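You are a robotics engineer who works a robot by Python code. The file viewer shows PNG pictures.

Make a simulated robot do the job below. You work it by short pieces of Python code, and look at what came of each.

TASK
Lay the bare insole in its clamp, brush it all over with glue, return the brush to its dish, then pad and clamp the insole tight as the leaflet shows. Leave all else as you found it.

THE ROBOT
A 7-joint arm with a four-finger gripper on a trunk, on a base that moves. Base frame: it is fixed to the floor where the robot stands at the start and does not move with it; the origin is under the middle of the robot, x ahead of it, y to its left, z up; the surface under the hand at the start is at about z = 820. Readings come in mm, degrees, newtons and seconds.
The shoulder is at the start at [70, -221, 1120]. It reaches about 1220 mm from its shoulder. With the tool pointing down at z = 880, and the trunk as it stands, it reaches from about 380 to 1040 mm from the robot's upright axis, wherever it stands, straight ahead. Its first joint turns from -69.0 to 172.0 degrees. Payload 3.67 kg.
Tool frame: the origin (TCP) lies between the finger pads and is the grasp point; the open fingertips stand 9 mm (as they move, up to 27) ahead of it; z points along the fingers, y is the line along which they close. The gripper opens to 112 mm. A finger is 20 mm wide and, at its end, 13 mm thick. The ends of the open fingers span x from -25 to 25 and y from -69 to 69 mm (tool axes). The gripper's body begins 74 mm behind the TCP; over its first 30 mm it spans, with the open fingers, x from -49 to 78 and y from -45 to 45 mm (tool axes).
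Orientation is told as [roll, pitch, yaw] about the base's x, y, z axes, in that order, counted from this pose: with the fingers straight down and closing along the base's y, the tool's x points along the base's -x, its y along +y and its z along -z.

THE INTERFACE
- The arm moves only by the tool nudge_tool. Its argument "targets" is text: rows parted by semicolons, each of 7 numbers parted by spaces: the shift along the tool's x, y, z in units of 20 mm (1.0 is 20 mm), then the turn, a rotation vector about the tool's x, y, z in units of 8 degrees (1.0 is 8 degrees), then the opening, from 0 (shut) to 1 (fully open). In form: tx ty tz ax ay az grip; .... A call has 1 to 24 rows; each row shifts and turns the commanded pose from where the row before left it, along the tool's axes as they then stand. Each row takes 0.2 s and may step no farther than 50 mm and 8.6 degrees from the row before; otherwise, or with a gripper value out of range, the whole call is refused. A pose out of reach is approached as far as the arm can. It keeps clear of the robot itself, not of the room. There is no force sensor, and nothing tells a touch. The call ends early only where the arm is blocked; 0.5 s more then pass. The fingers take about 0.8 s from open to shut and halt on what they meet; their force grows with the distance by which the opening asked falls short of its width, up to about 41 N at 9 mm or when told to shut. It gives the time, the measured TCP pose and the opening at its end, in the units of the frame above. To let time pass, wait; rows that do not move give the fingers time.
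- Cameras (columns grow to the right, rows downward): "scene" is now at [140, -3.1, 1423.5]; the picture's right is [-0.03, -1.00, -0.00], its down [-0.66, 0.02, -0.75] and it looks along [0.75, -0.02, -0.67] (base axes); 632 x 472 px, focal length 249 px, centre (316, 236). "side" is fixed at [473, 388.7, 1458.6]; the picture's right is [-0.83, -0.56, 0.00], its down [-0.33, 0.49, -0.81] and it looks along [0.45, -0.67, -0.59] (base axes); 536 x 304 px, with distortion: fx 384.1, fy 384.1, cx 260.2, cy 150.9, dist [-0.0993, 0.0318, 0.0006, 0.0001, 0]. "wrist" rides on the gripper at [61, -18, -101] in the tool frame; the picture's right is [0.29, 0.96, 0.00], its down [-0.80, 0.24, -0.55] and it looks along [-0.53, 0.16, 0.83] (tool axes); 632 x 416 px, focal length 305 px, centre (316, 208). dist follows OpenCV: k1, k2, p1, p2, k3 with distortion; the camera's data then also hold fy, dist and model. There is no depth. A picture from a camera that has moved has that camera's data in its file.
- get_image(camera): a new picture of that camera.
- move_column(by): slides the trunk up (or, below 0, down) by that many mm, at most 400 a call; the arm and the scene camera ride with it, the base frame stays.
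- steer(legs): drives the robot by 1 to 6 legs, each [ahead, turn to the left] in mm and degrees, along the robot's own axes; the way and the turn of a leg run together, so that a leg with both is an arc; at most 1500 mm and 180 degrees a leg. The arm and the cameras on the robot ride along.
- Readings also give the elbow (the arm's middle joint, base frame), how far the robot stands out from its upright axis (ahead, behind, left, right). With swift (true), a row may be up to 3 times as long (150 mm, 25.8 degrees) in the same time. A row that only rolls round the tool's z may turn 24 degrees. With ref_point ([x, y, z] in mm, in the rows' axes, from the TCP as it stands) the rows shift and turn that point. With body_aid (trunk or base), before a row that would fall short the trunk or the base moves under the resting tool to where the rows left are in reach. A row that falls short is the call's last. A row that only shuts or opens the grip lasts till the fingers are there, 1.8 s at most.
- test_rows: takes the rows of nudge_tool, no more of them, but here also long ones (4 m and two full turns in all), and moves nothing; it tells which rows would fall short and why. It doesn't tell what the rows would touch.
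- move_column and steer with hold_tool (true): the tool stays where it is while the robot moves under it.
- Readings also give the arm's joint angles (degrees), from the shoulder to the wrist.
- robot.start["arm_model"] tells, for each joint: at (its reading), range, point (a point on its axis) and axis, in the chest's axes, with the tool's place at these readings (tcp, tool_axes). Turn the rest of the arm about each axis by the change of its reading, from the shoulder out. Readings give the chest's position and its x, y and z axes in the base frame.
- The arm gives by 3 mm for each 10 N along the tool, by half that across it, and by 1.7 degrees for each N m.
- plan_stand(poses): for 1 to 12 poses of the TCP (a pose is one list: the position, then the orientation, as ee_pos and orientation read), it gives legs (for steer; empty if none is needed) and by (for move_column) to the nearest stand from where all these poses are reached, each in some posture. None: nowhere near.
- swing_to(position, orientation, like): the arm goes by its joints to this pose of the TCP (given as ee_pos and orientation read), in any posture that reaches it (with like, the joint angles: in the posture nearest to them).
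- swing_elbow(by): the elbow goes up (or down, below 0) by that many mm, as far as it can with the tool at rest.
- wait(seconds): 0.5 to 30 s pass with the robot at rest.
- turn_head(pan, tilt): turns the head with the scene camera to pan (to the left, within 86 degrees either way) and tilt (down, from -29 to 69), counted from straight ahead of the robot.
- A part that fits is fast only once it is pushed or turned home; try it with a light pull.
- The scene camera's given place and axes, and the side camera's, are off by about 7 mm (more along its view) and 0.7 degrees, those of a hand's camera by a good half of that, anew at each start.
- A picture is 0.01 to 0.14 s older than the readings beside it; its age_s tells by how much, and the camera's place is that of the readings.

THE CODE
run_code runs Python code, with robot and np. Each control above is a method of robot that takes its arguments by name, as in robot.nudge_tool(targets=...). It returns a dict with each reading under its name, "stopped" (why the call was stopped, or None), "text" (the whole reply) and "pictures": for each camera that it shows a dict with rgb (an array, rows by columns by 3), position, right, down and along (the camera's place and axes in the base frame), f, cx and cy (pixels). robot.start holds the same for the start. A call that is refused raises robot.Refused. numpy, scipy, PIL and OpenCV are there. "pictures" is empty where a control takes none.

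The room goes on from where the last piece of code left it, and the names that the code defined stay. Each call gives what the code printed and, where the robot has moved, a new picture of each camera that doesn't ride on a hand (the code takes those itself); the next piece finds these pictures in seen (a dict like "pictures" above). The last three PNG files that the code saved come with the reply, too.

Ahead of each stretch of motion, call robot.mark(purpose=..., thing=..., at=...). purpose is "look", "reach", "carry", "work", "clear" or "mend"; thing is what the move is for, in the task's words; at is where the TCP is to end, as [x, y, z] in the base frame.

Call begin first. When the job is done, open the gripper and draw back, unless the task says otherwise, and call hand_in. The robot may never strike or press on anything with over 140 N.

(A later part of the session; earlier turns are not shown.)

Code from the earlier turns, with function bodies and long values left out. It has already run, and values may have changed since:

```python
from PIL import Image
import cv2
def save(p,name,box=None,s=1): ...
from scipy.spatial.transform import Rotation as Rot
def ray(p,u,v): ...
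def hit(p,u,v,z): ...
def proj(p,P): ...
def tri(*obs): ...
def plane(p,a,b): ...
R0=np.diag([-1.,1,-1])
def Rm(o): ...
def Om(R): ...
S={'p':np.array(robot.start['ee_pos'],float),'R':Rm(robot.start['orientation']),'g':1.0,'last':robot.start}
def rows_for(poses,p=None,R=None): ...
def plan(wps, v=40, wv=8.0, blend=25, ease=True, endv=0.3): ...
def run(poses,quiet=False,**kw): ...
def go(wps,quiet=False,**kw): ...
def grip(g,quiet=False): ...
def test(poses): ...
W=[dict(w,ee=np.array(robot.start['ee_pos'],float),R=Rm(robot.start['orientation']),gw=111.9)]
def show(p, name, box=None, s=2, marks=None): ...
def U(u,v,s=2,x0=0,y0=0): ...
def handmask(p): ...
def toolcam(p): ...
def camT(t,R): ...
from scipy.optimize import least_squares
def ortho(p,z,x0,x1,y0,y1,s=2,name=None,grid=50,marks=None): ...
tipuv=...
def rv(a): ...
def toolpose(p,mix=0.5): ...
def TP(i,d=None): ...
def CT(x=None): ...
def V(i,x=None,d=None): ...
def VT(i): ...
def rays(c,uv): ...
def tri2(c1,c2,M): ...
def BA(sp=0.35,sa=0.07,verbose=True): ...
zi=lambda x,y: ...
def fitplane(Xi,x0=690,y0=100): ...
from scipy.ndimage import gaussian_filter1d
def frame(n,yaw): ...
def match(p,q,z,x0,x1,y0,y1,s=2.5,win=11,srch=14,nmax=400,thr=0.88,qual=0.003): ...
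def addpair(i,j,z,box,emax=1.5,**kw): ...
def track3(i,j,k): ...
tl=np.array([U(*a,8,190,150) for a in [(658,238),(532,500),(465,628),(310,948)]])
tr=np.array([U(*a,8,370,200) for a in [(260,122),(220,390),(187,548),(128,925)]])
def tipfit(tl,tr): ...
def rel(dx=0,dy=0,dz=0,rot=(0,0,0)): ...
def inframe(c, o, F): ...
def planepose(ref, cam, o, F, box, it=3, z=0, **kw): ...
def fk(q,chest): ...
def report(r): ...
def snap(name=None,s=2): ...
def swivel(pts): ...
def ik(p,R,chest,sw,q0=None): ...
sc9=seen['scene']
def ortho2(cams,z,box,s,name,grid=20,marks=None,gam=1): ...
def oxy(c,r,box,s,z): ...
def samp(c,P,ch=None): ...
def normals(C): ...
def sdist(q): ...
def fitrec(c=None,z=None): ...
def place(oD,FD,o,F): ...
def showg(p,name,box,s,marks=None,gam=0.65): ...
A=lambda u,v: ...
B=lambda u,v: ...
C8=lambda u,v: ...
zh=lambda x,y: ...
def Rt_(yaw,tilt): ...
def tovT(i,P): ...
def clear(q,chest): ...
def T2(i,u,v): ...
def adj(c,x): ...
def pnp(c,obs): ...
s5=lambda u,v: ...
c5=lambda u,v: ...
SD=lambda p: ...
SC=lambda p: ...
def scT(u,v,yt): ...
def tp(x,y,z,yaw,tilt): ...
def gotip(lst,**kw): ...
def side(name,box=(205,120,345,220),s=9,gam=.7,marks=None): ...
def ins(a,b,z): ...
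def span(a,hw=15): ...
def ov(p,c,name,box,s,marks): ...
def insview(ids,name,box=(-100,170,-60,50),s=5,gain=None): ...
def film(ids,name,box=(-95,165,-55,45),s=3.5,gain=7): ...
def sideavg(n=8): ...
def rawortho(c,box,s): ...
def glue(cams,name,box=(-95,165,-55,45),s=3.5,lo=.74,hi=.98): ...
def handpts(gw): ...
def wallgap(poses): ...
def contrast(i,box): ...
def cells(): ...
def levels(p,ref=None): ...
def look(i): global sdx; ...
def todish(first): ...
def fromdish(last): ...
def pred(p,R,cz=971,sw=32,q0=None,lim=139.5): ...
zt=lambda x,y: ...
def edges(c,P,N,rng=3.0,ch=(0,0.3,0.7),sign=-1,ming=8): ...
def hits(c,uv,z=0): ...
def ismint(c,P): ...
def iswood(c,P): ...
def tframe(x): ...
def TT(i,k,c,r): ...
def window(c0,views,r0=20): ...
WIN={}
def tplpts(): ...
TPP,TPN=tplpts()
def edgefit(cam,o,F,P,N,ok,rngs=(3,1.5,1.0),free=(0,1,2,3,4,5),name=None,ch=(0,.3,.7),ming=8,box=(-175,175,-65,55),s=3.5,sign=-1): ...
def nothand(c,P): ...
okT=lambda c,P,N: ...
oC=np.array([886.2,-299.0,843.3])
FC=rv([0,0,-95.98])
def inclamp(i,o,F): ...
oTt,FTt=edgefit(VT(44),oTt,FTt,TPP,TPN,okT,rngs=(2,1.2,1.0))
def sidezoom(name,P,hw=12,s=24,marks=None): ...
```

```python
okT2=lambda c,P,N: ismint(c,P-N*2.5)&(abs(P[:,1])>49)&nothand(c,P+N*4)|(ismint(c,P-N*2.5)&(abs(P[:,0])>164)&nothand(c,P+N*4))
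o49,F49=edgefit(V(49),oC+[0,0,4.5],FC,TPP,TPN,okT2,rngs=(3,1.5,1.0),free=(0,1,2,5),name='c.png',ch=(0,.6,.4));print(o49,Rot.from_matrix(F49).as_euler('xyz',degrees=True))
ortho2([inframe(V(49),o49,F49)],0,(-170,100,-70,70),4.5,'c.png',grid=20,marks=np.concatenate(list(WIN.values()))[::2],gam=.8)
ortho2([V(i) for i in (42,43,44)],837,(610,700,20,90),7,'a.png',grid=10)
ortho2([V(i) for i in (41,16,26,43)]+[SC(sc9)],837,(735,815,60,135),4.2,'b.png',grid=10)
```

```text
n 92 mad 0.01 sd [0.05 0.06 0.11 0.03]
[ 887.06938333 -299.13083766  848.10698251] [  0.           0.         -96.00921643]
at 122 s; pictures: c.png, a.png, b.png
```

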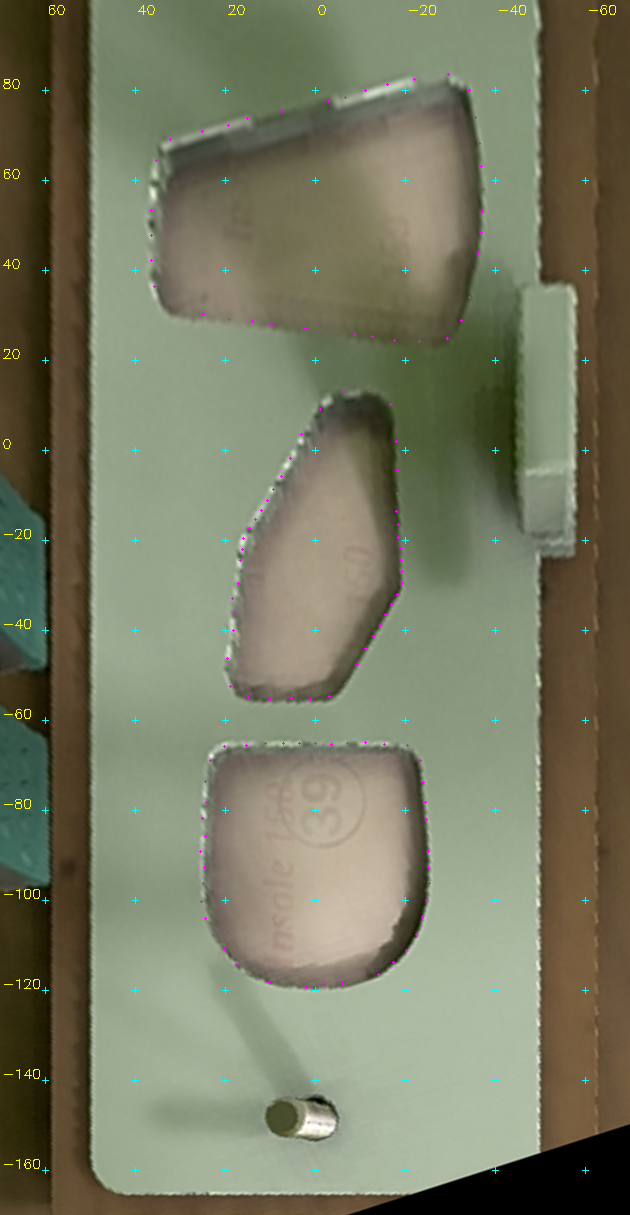

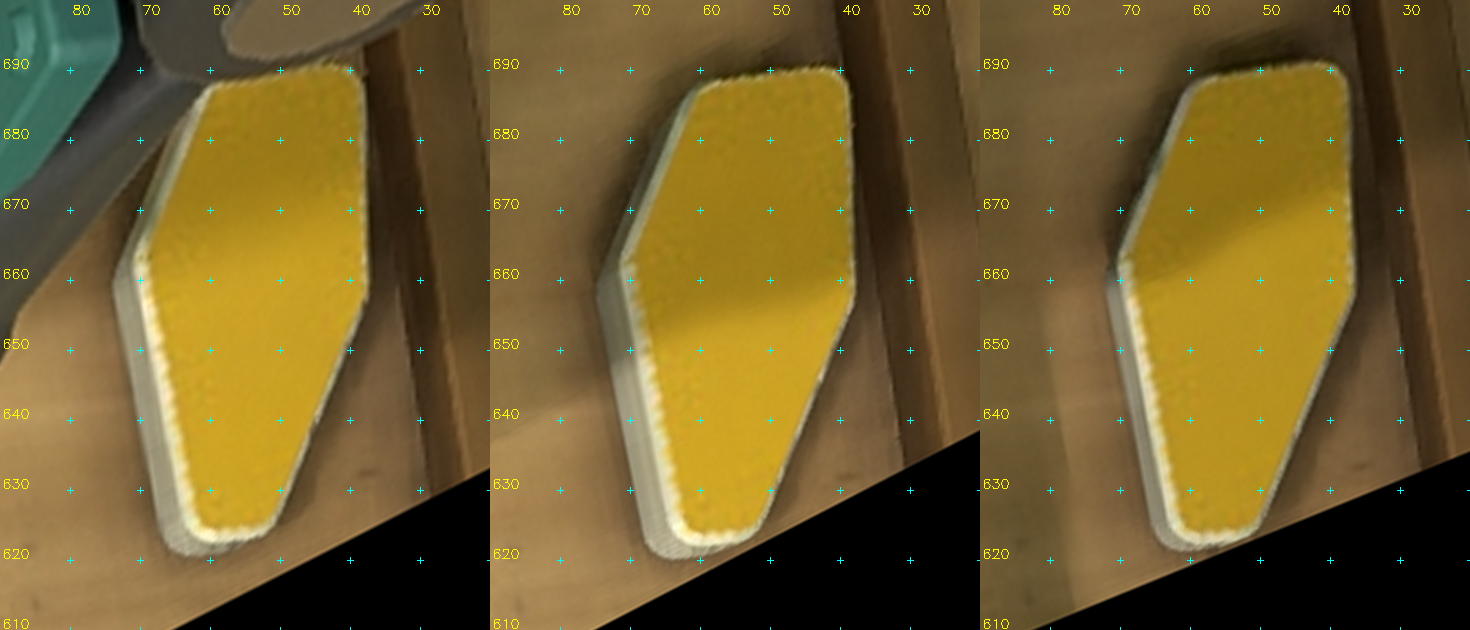

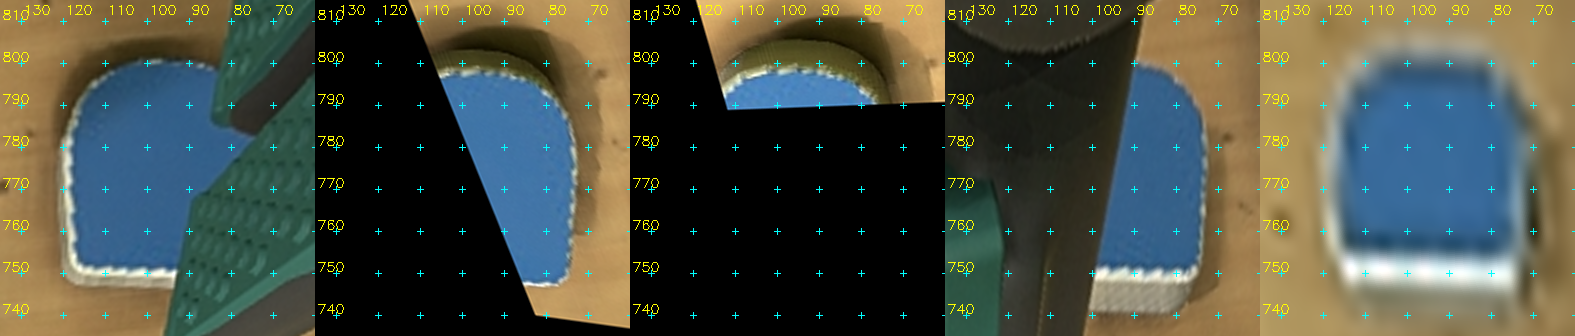

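```python
def resample(C,step=1.0,sm=1.0):
    C=np.r_[C,C[:1]];s=np.r_[0,np.cumsum(np.linalg.norm(np.diff(C,axis=0),axis=1))];t=np.arange(0,s[-1],step)
    return gaussian_filter1d(np.array([np.interp(t,s,C[:,k]) for k in range(3)]).T,sm,axis=0,mode='wrap')
WO={k:resample(v) for k,v in WIN.items()};WN={k:normals(v) for k,v in WO.items()}
CH={'yellow':(.5,.5,-1),'blue':(-1,0,1),'green':(-1,1,0)}
def ispad(nm,c,P):
    r,g,b=[samp(c,P,ch) for ch in([1,0,0],[0,1,0],[0,0,1])]
    return {'yellow':(b<.3*r)&(g>.7*r)&(r>60),'blue':(b>1.6*r)&(b>1.15*g),'green':(g>1.7*r)&(g>1.3*b)&(b>.9*r)}[nm]
def padfit(nm,cams,o,F,off=2.5,free=(0,1,5),fitoff=False,rngs=(5,2.5,1.5),name=None):
    N=WN[nm]
    for rg in rngs:
        E=[];P=WO[nm]-N*off
        for cam in cams:
            c=inframe(cam,o,F);uv,k,_=edges(c,P,N,rg,ch=CH[nm],ming=5)
            q=hits(c,uv);k&=ispad(nm,c,q-N*1.8)
            r_,g_=samp(c,q+N*4,[1,0,0]),samp(c,q+N*4,[0,1,0]);r2=samp(c,q+N*1.0,[1,0,0]);g2=samp(c,q+N*1.0,[0,1,0]);k&=(r_>g_*.93)&(r2>55)&(r2>.7*g2);E.append((cam,uv,k))
        def f(z):
            x=np.zeros(6);x[list(free)]=z[:len(free)];d=z[-1] if fitoff else 0
            return np.concatenate([((hits(inframe(cam,o+F@x[:3],F@rv(x[3:])),uv[k])-P[k])*N[k]).sum(1)+d for cam,uv,k in E]+[z*.01])
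        r=least_squares(f,np.zeros(len(free)+fitoff),loss='cauchy',f_scale=.3);x=np.zeros(6);x[list(free)]=r.x[:len(free)]
        o=o+F@x[:3];F=F@rv(x[3:]);off+=r.x[-1] if fitoff else 0
    print(nm,'n',[int(k.sum()) for _,_,k in E],'of',len(N),'mad',np.round(np.median(abs(r.fun)),2),'off',round(off,2),np.round(o,2),np.round(Rot.from_matrix(F).as_euler('xyz',degrees=True),2))
    if name:
        lo=WO[nm].min(0)-15;hi=WO[nm].max(0)+15;ortho2([inframe(c,o,F) for c in cams],0,(lo[0],hi[0],lo[1],hi[1]),5,name,grid=10,marks=WO[nm][::2])
    return o,F,off
def init(nm,c,yaw):
    F=rv([0,0,yaw]);return np.array(c,float)-F@WO[nm].mean(0),F
PAD={}
PAD['yellow']=padfit('yellow',[V(i) for i in (42,43,44)],*init('yellow',[657,54,837],188),free=(0,1,2,5),fitoff=True,name='a.png')
PAD['blue']=padfit('blue',[V(i) for i in (41,16,43,44)],*init('blue',[773,96,837],180),free=(0,1,2,5),fitoff=True,name='b.png')
print(hit(V(1),*U(545,712),837))
PAD['green']=padfit('green',[V(1),V(0)],*init('green',hit(V(1),*U(545,712),837),-82),free=(0,1,2,5),fitoff=True,rngs=(7,4,2.5,1.5),name='c.png')
```

```text
yellow n [166, 150, 152] of 182 mad 0.21 off 2.0 [637.96  46.58 833.4 ] [   0.      0.   -171.52]
blue n [92, 91, 90, 62] of 185 mad 0.42 off 2.72 [681.74  96.68 838.48] [  0.     0.   179.67]
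[489.55581933  45.28991824 837.        ]
green n [227, 143] of 231 mad 0.2 off 2.43 [467.36  94.21 839.57] [  0.     0.   -61.29]
at 122 s; pictures: a.png, b.png, c.png
```

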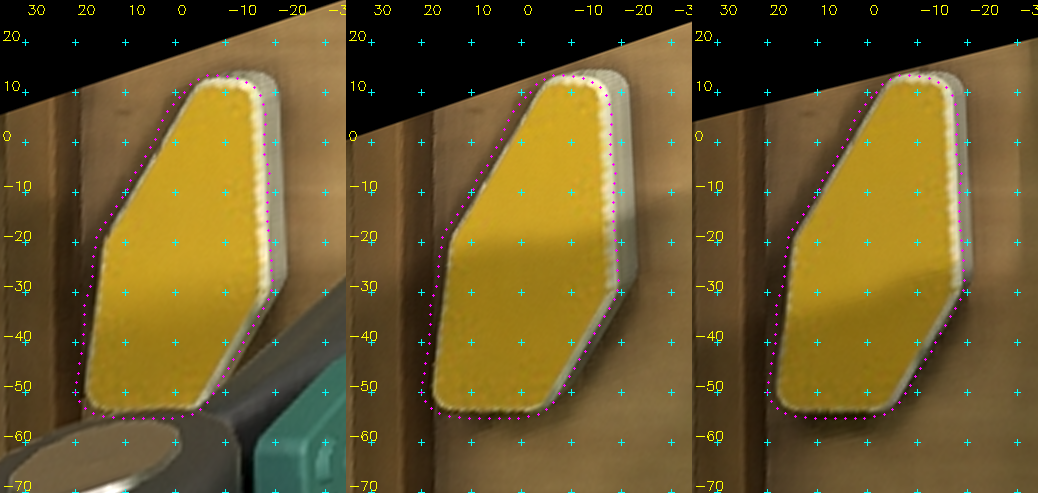

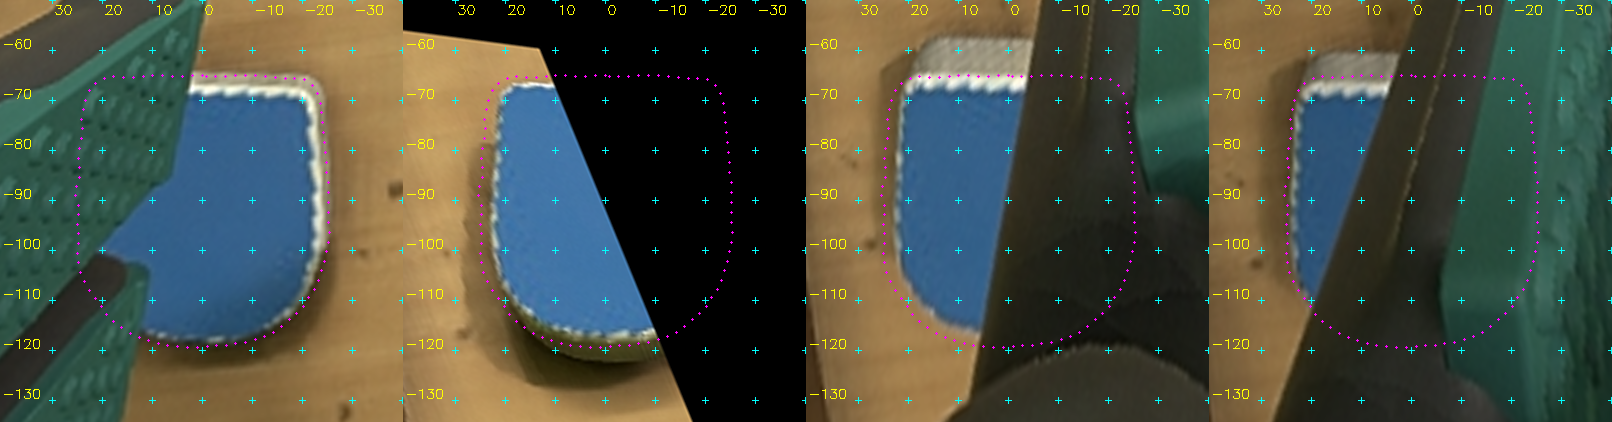

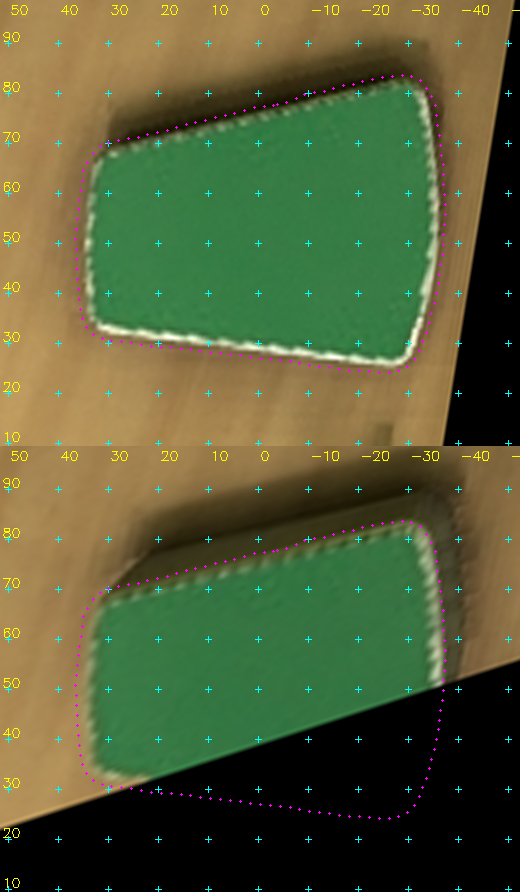

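```python
tipfit(tl,tr);tipfit(tipuv[:4],tipuv[4:])
o,F,_=padfit('yellow',[V(i) for i in (42,43,44)],*init('yellow',[657,54,837.5],188),off=2.4,free=(0,1,5))
def padgrasp(nm,o,F,a,b,dyaw,h):
    return o+F@np.array([a,b,h]),F@rv([0,0,dyaw])@R0
pg,Rg=padgrasp('yellow',o,F,-21.3,-15,90,18.5);print(pg,Om(Rg))
robot.mark(purpose='reach',thing='yellow pad',at=list(np.round(pg)))
go([([740,-20,925],[0,0,-88],0.75),(pg+[0,0,45],Rg,78/112),(pg+[0,0,24],Rg,78/112)],v=40,blend=30)
snap('a.png')
def intool(i,o,F): 
    t,R=TP(i);return R.T@(o-t),R.T@F
ot,Ft,_=padfit('yellow',[VT(50)],*intool(50,o,F),off=2.4,free=(0,1,2,5),name='b.png')
print('grasp pt',ot+Ft@np.array([-21.3,-15,18.5]),Rot.from_matrix(Ft@rv([0,0,90])@R0).as_rotvec(degrees=True),'expected z',intool(50,o,F)[0][2])
```

```text
[ 33.56  23.56 -33.72  24.48] [ 0.3 -0.6  0.1  0.4 -0.2 -0.  -0.2  0.5 -0.8  1.9  0.6 -1.4 -0.2 -0.7
  0.5 -0.1]
[ 56.65   8.84 -56.45   8.45] [ 0.4 -0.3 -0.1 -0.2 -0.1  0.4 -0.1  0.2  0.  -0.4 -0.2 -0.  -0.1 -0.1
  0.2  0.7]
yellow n [164, 145, 154] of 182 mad 0.3 off 2.4 [636.06  48.71 837.5 ] [   0.      0.   -171.74]
[654.98675707  66.6097272  856.        ] [  0.           0.         -81.74179681]
t 124.3 pos [653.8, 67.0, 882.3] ori [0.1, -0.1, -81.5] w 77.7 err [-1.2  0.4  2.3] [-0.08 -0.11  0.24] stop None
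   joints [131.3, 15.8, 55.9, 105.4, 126.6, 64.6, -29.7] elbow [465.9, -332.5, 1289.8] chest z 969.8 {'shelf': 119, 'leaflet': 76, 'wall': 229, 'back': 306}
wrist picture 50 cam-err [-1.4 -1.3  1.7] [-0.34 -0.1   0.11]
yellow n [142] of 182 mad 0.11 off 2.4 [-14.58 -21.05  43.19] [ 1.7977e+02  8.0000e-02 -8.9720e+01]
grasp pt [ 0.23849485  0.35236566 24.66239378] [0.07478691 0.22688449 0.28488936] expected z 44.54760870010644
at 124 s; pictures: scene, side, a.png, b.png
```

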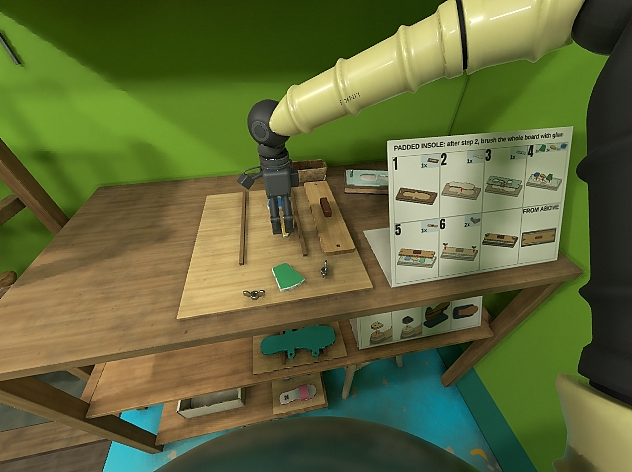

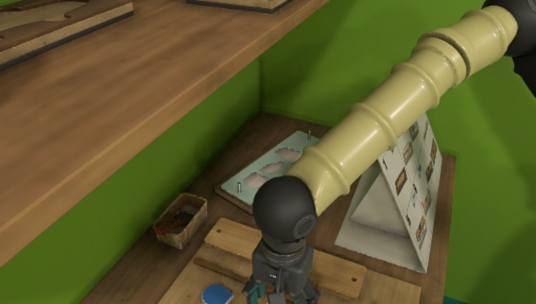

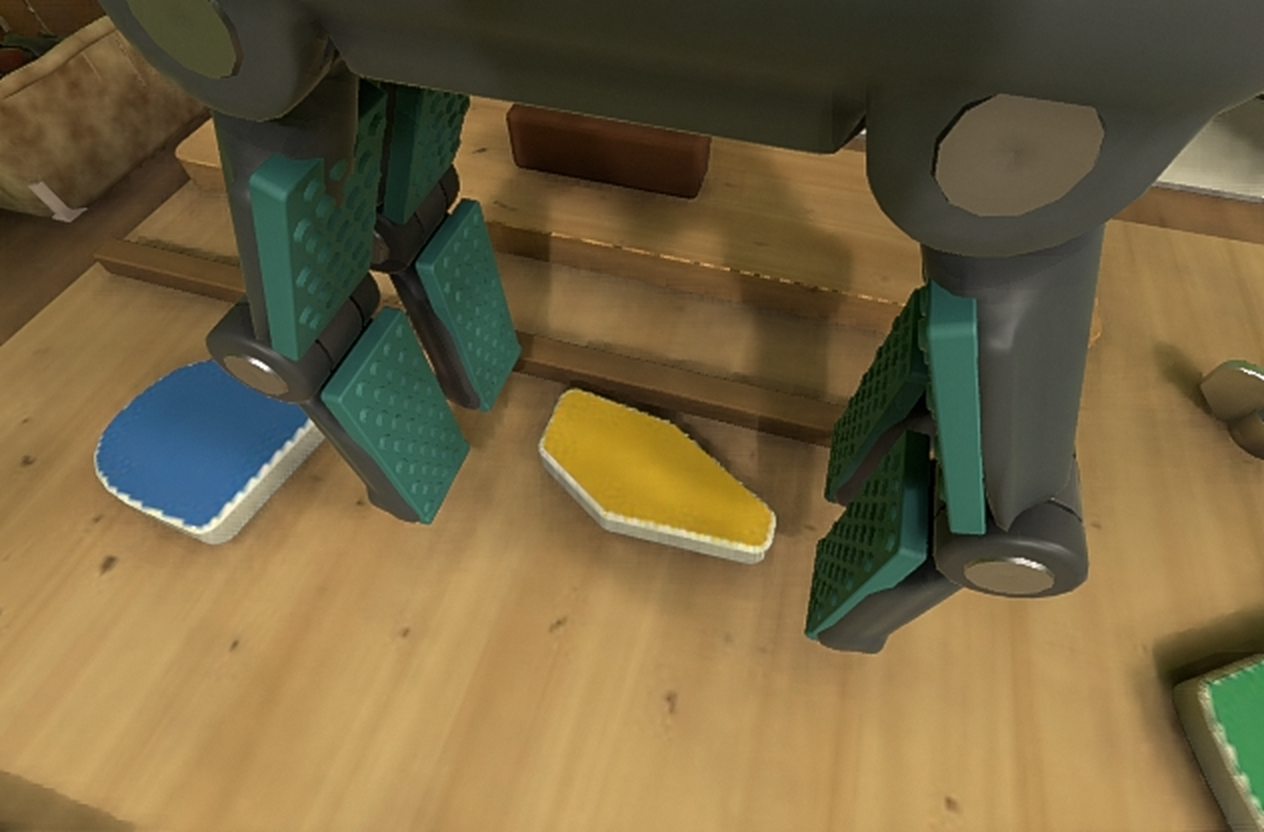

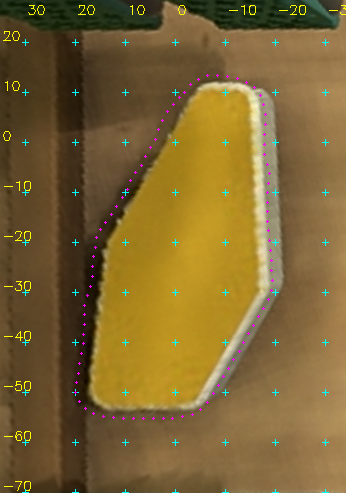

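```python
p,R=rel(0.2,0.35,24.6,(0,0,0.25))
go([(p,R,None)],v=14)
grip(60/112)
robot.mark(purpose='carry',thing='yellow pad',at=[872,-276,873])
go([(S['p']+[0,0,30],None,None)],v=18)
snap('a.png')
oY,FY,_=padfit('yellow',[VT(51)],ot-[0.2,0.35,24.6],Ft,off=2.4,free=(0,1,2,3,4,5),name='b.png')
oY,FY,_=padfit('yellow',[VT(51)],ot-[0.2,0.35,24.6],Ft,off=2.4,free=(0,1,2,5),name='b.png')
```

```text
t 125.1 pos [654.1, 67.4, 856.0] ori [0.1, -0.1, -81.5] w 77.7 err [-1.2  0.5  0.6] [-0.08 -0.11  0.49] stop None
   joints [129.8, 15.4, 54.9, 106.0, 125.0, 62.7, -28.7] elbow [474.8, -327.8, 1281.2] chest z 969.8 {'shelf': 126, 'leaflet': 59, 'wall': 231, 'back': 305}
t 126.5 pos [653.7, 67.5, 856.5] ori [0.1, -0.1, -81.5] w 65.8 err [-1.6  0.6  1.1] [-0.08 -0.11  0.49] stop None
   joints [129.8, 15.4, 55.0, 106.0, 125.0, 62.7, -28.8] elbow [475.7, -333.4, 1282.0] chest z 969.8 {'shelf': 126, 'leaflet': 59, 'wall': 231, 'back': 306}
t 127.4 pos [654.9, 65.8, 885.5] ori [-0.1, -0.1, -81.7] w 65.8 err [-0.4 -1.1  0.1] [-0.11  0.08  0.29] stop None
   joints [131.5, 15.9, 56.0, 105.2, 127.0, 64.9, -29.9] elbow [465.4, -332.7, 1291.5] chest z 969.9 {'shelf': 117, 'leaflet': 78, 'wall': 228, 'back': 305}
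wrist picture 51 cam-err [-1.7 -2.1  1.7] [-0.2  -0.07  0.26]
yellow n [132] of 182 mad 0.12 off 2.4 [-15.77 -21.56  19.11] [-179.62   -0.93  -91.1 ]
yellow n [131] of 182 mad 0.11 off 2.4 [-15.17 -21.49  18.16] [ 1.7977e+02  7.0000e-02 -9.0290e+01]
at 127 s; pictures: scene, side, a.png, b.png
```

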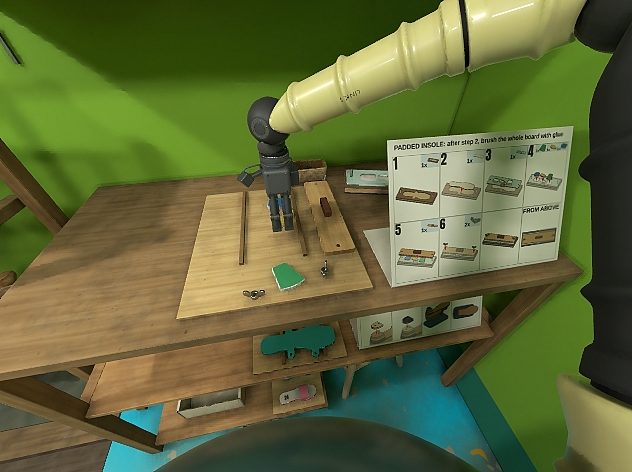

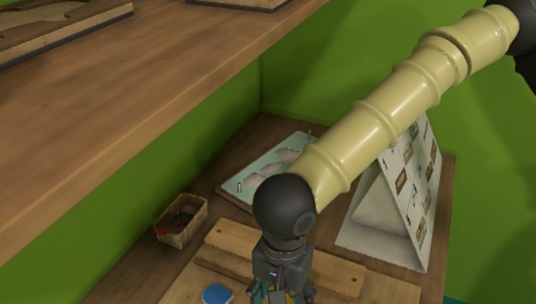

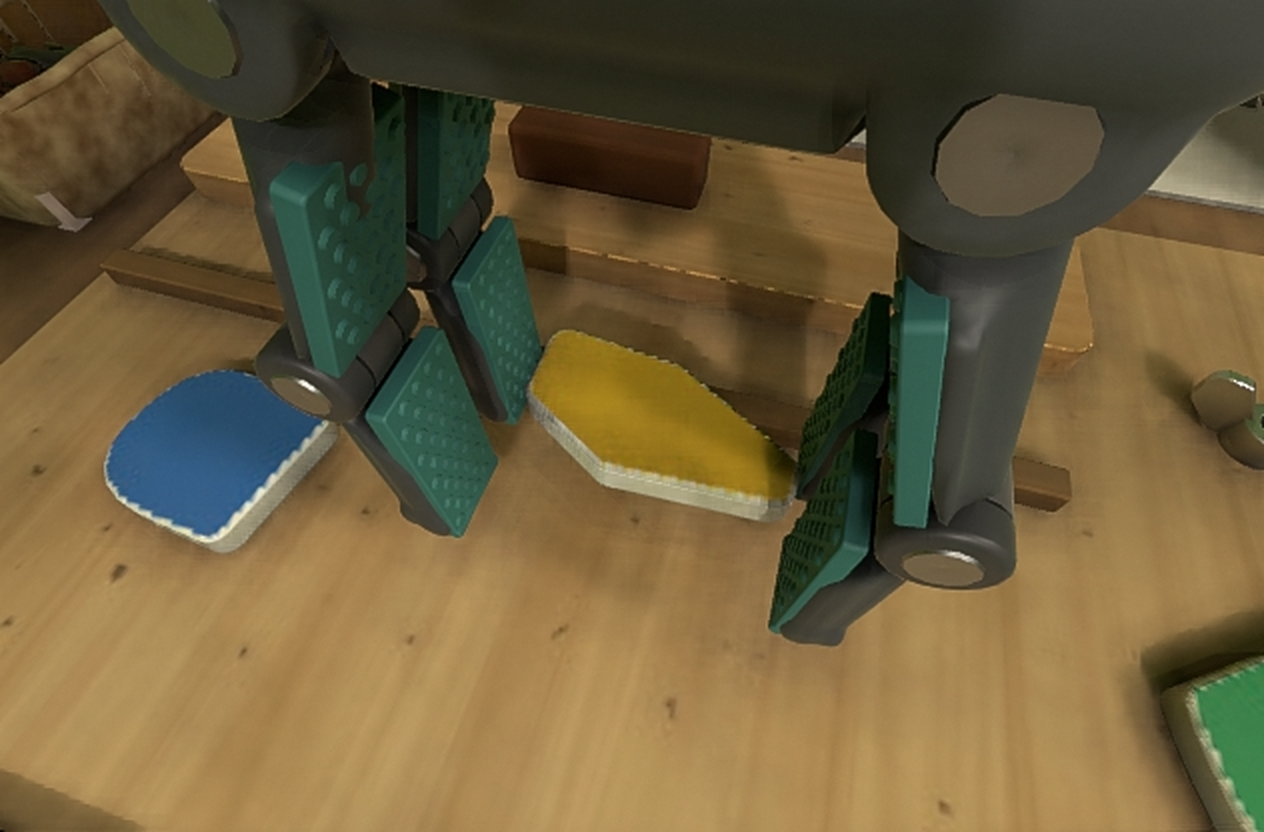

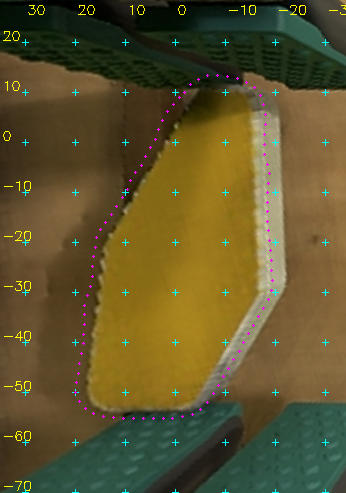

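```python
FY=Rot.from_euler('xyz',[180,0,-90.3],degrees=True).as_matrix()
oY,FY,_=padfit('yellow',[VT(51)],np.array([-15.5,-21.5,18.7]),FY,off=2.4,free=(0,1,5))
oW=np.array([886.8,-299.1,848.1]);FW=rv([0,0,-96.0])
p,R=place([oW[0],oW[1],862.5],FW,oY,FY);print(p,Om(R),pred(p,R,970,45))
go([([690,20,914],[0,0,-70],None),([850,-235,916],[0,0,-12],None),(p+[0,0,30],R,None),(p,R,None)],v=38,wv=7.5,blend=25)
snap('a.png')
def winfit(i,name='b.png',box=(-130,100,-70,70),s=5):
    ortho2([inframe(V(i),oW,FW)],0,box,s,name,grid=10,marks=np.concatenate(list(WIN.values()))[::2],gam=.8)
winfit(52)
```

```text
yellow n [130] of 182 mad 0.11 off 2.4 [-15.5  -21.45  18.7 ] [180.     0.   -90.38]
[ 873.77779193 -276.06361126  881.2       ] [ 7.95138670e-16  0.00000000e+00 -6.37502393e+00] ([129, 29, 36, 79, 132, 70, -148], 45, {'shelf': 103, 'leaflet': 58, 'wall': 100, 'back': 143})
t 131.2 pos [874.0, -275.7, 878.9] ori [0.2, 0.0, -6.1] w 65.8 err [ 0.2  0.4 -2.3] [ 0.2  -0.02  0.28] stop None
   joints [116.9, 38.2, 60.5, 79.5, 113.0, 82.5, -139.5] elbow [460.6, -516.0, 1147.9] chest z 970.4 {'shelf': 150, 'leaflet': 5, 'wall': 27, 'back': 142}
wrist picture 52 cam-err [ 1.2  1.3 -0.9] [ 0.22 -0.16  0.2 ]
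at 131 s; pictures: scene, side, a.png, b.png
```

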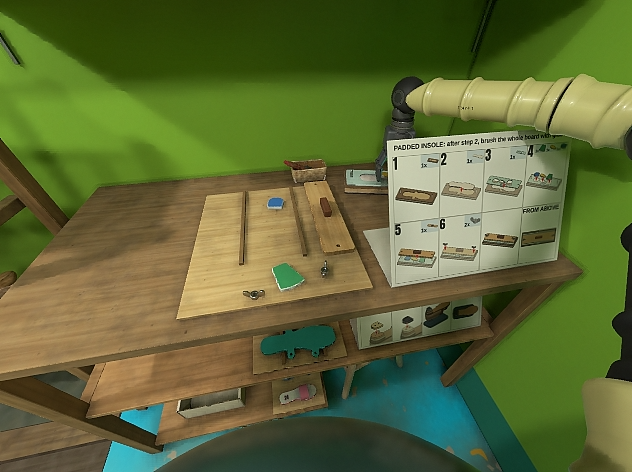

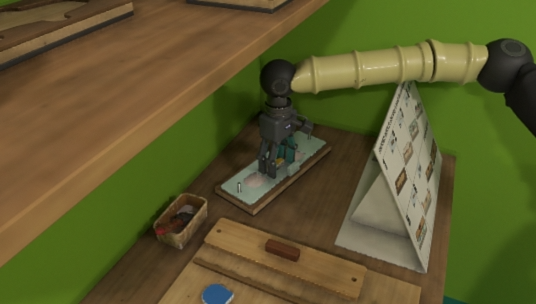

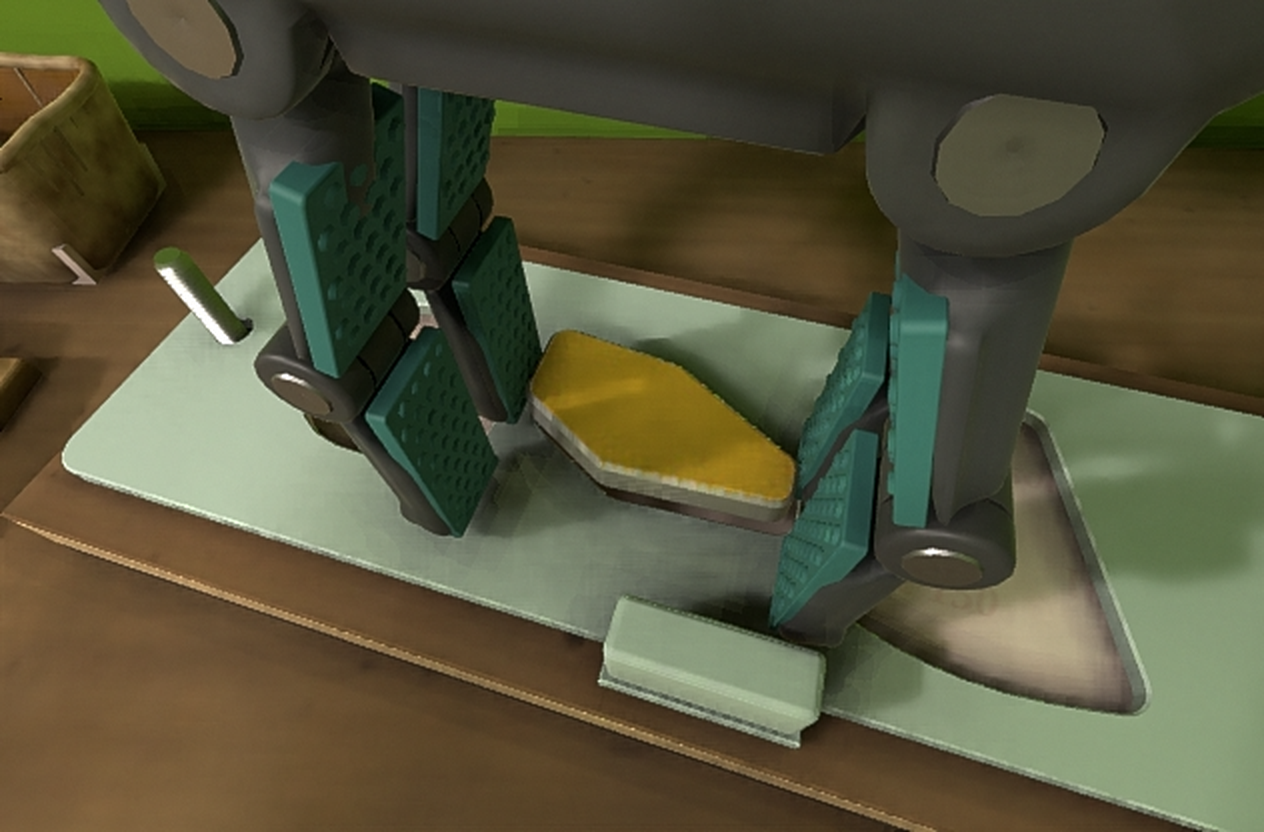

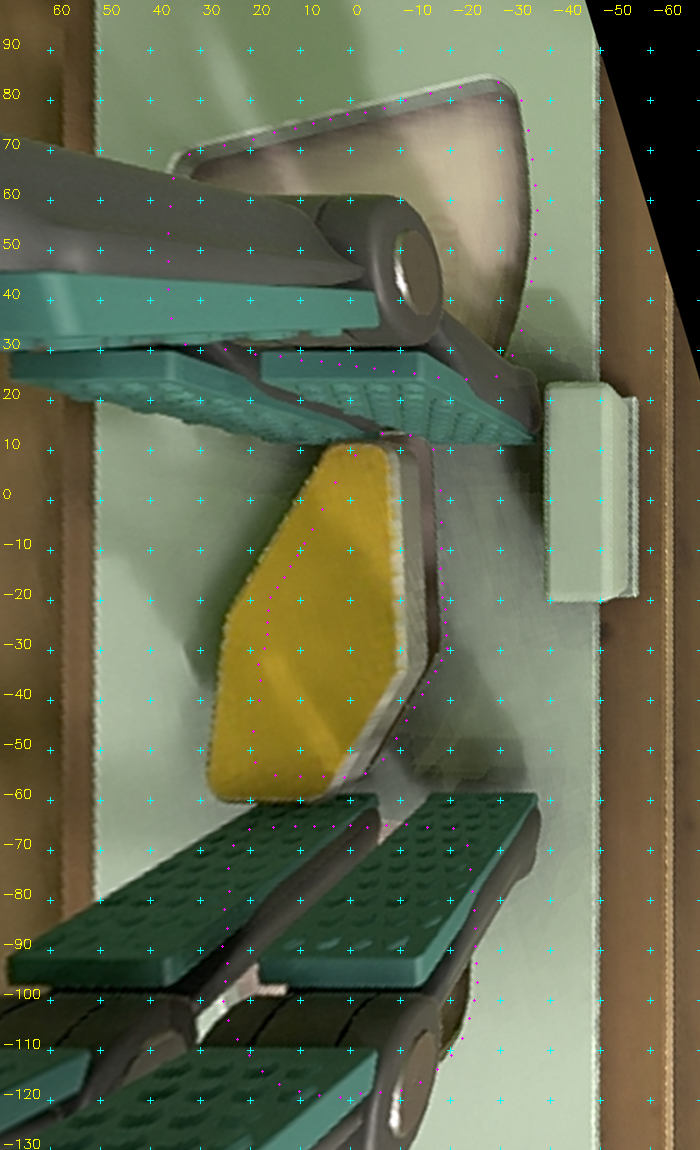

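```python
r=robot.swing_elbow(by=80);S['last']=r;report(r)
snap()
okW=lambda c,P,N: ismint(c,P-N*2.5)&((abs(P[:,1])>49)|(abs(P[:,0])>164))&nothand(c,P+N*4)
def tplfit(i,name=None):
    o,F=edgefit(V(i),oW,FW,TPP,TPN,okW,rngs=(3,1.5,1.0),free=(0,1,2,5),name=name,ch=(0,.6,.4));print('template in view',np.round(o,2),np.round(Rot.from_matrix(F).as_euler('xyz',degrees=True)[2],2));return o,F
def relpad(i,o,F,oP,FP):
    t,R=TP(i);Fp=F.T@R@FP;op=F.T@(t+R@oP-o);return op,Fp
o,F=tplfit(53,'b.png');op,Fp=relpad(53,o,F,oY,FY);c=WO['yellow'].mean(0)
print('pad centre off',np.round(op+Fp@c-c,2),np.round(Rot.from_matrix(Fp).as_euler('xyz',degrees=True),2))
ortho2([inframe(V(53),o,F)],0,(-170,100,-70,70),5,'a.png',grid=10,marks=np.concatenate(list(WIN.values()))[::2],gam=.8)
```

```text
t 132.5 pos [873.9, -275.8, 878.6] ori [0.3, 0.0, -6.1] w 65.8 err [ 0.1  0.3 -2.6] [ 0.3  -0.03  0.28] stop None
   joints [127.6, 30.8, 39.7, 79.5, 128.5, 71.9, -146.0] elbow [449.7, -465.8, 1227.5] chest z 970.1 {'shelf': 111, 'leaflet': 50, 'wall': 82, 'back': 143}
wrist picture 53 cam-err [ 0.4 -0.3 -1.7] [ 0.36 -0.15  0.32]
n 74 mad 0.01 sd [0.14 0.06 0.11 0.03]
template in view [ 885.84 -301.49  849.05] -95.94
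pad centre off [-2.65  1.04 11.3 ] [0.06 0.34 0.24]
at 132 s; pictures: scene, side, b.png, a.png
```

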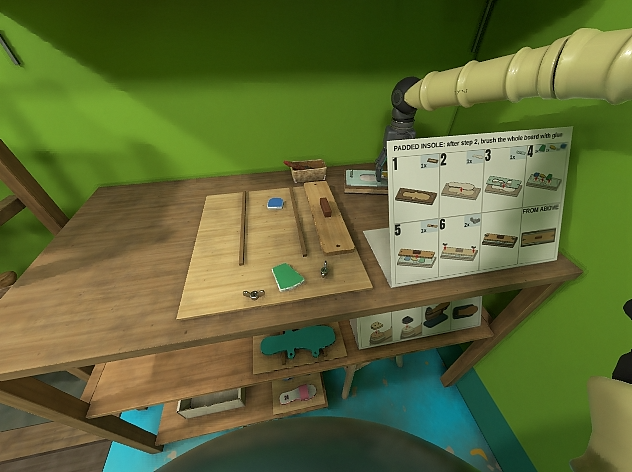

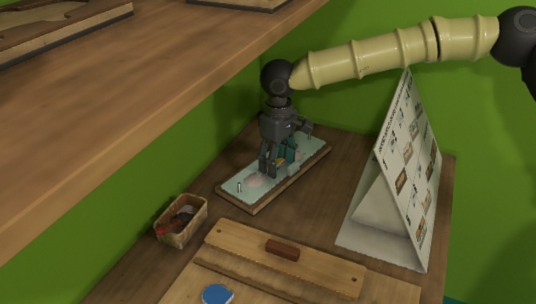

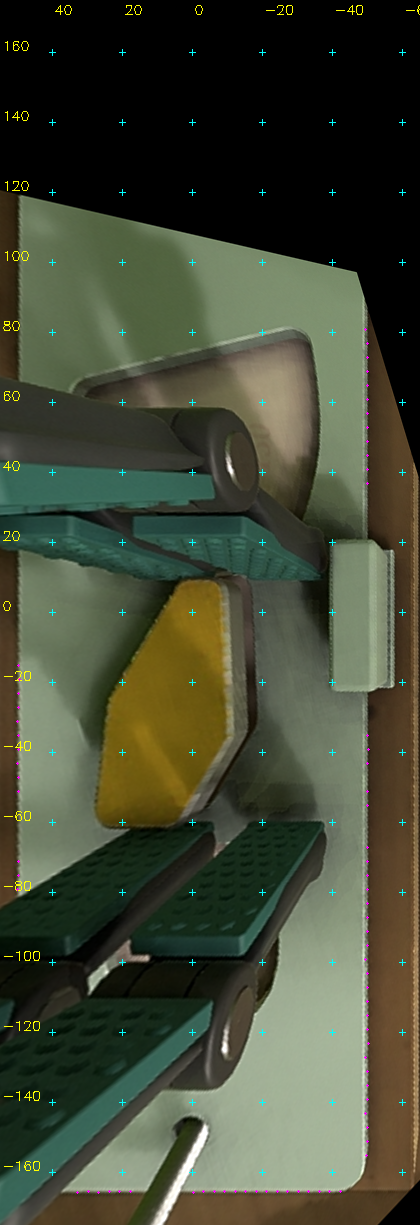

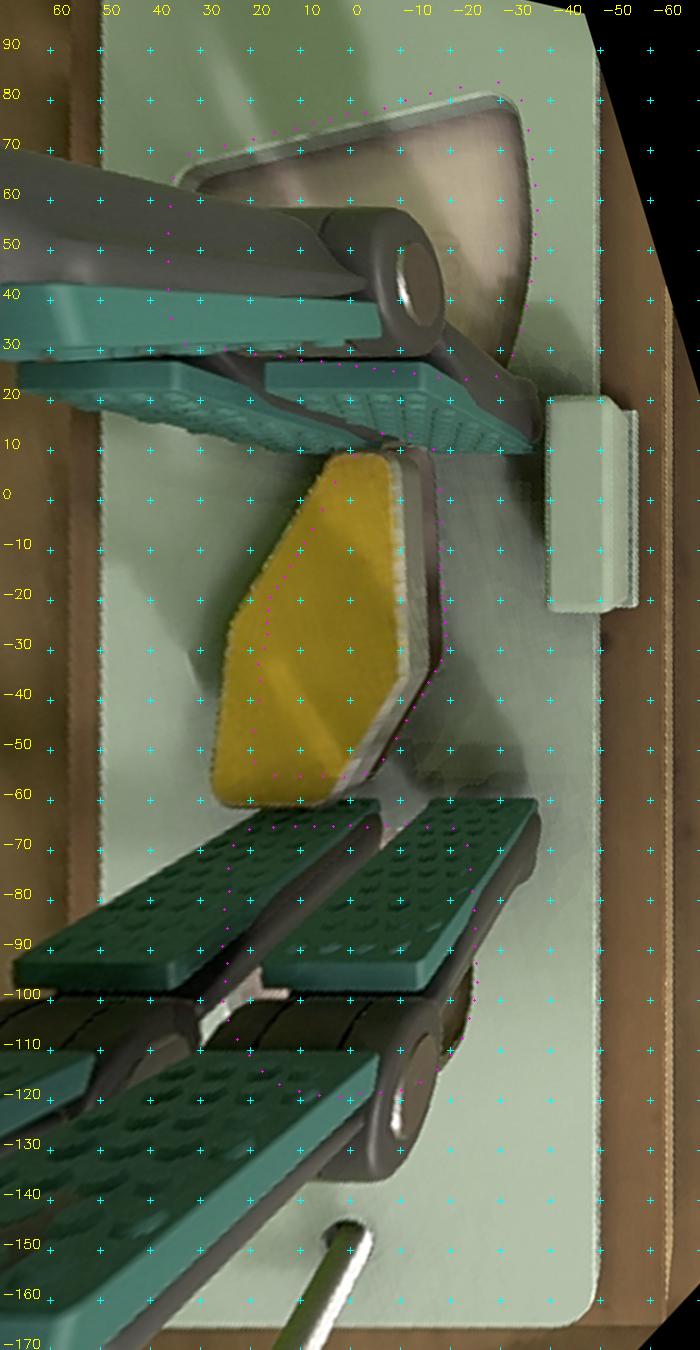

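```python
import inspect
print(S['p'], Om(S['R']), S['g'])
print(len(W))
```

```text
[ 873.77779193 -276.06361126  881.2       ] [ 7.95138670e-16  0.00000000e+00 -6.37502393e+00] 0.5357142857142857
54
at 132 s; pictures: none, as the robot has not moved
```

```python
p=snap('a.png',s=2)
i=len(W)-1
winfit(i,'b.png',box=(-130,100,-70,70),s=5)
op,Fp=relpad(i,oW,FW,oY,FY)
print(op,Rot.from_matrix(Fp).as_euler('xyz',degrees=True))
print(inframe(V(i),oW,FW)['position'])
print(WO['yellow'].min(0),WO['yellow'].max(0))
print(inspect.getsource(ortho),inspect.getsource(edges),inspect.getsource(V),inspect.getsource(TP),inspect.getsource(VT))
```

```text
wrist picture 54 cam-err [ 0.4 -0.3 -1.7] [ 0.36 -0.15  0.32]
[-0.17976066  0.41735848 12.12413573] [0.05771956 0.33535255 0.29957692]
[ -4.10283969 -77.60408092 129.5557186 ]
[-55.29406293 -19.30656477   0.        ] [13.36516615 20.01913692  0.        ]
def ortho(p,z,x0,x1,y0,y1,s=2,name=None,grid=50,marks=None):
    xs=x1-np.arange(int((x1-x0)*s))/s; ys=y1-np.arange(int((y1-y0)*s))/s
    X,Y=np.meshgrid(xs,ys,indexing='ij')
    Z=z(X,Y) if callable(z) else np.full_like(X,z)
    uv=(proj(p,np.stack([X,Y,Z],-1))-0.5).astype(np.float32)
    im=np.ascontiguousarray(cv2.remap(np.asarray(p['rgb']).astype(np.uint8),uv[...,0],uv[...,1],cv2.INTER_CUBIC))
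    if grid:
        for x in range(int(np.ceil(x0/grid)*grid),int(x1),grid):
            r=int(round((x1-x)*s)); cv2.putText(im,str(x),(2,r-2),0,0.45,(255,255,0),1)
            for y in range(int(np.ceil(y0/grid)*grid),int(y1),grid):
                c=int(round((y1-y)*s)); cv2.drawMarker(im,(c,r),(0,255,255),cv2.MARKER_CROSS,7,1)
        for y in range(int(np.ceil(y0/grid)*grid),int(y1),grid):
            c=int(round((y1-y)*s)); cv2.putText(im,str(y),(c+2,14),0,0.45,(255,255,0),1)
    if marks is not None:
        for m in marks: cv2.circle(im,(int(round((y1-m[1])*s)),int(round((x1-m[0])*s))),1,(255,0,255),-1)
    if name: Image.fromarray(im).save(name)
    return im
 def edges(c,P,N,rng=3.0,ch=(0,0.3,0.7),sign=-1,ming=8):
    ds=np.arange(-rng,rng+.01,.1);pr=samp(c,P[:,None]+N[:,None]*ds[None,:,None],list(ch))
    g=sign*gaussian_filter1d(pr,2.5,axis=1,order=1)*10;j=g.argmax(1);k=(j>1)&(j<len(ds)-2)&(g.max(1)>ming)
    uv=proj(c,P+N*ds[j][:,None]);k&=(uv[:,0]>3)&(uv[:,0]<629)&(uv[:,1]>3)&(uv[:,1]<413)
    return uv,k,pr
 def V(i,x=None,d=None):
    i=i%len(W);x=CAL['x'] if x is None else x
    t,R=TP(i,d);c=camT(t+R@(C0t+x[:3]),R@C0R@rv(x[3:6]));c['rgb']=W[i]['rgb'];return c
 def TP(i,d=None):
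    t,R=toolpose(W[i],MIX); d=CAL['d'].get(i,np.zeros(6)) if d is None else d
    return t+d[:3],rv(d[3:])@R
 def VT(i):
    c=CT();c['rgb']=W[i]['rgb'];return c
at 132 s; pictures: a.png, b.png
```

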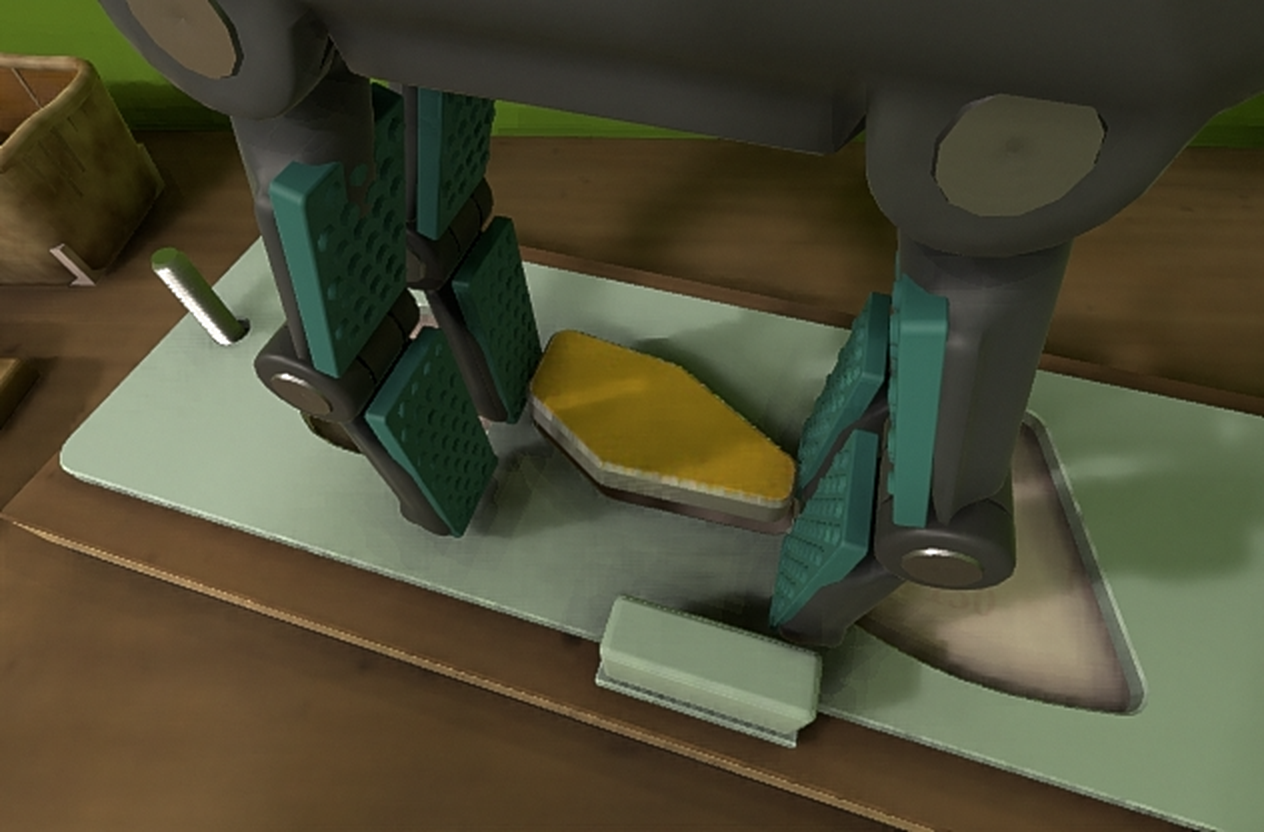

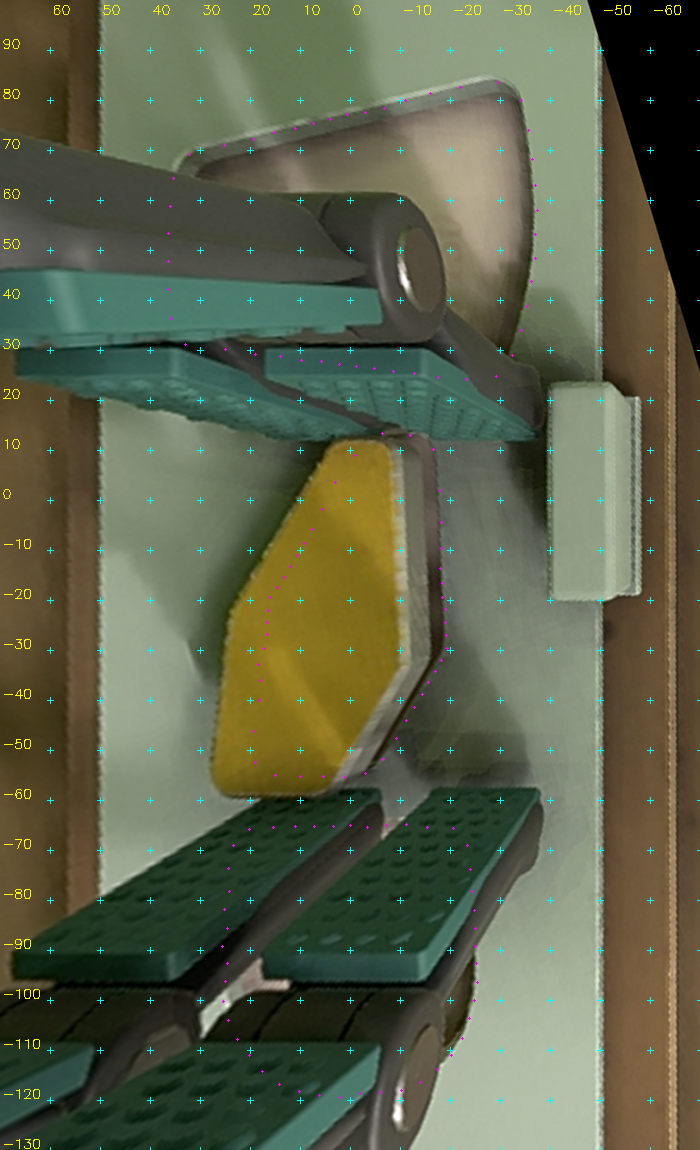

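```python
c=inframe(V(54),oW,FW)
ortho2([c],0,(-65,25,-30,35),11,'a.png',grid=10,marks=WO['yellow'],gam=.7)
ortho2([c],12.1,(-65,25,-30,35),11,'b.png',grid=10,marks=WO['yellow']+[-.18,.42,0],gam=.7)
ortho2([c],0,(20,95,-45,45),10,'c.png',grid=10,marks=WO['green'],gam=.7)
```

```text
at 132 s; pictures: a.png, b.png, c.png
```

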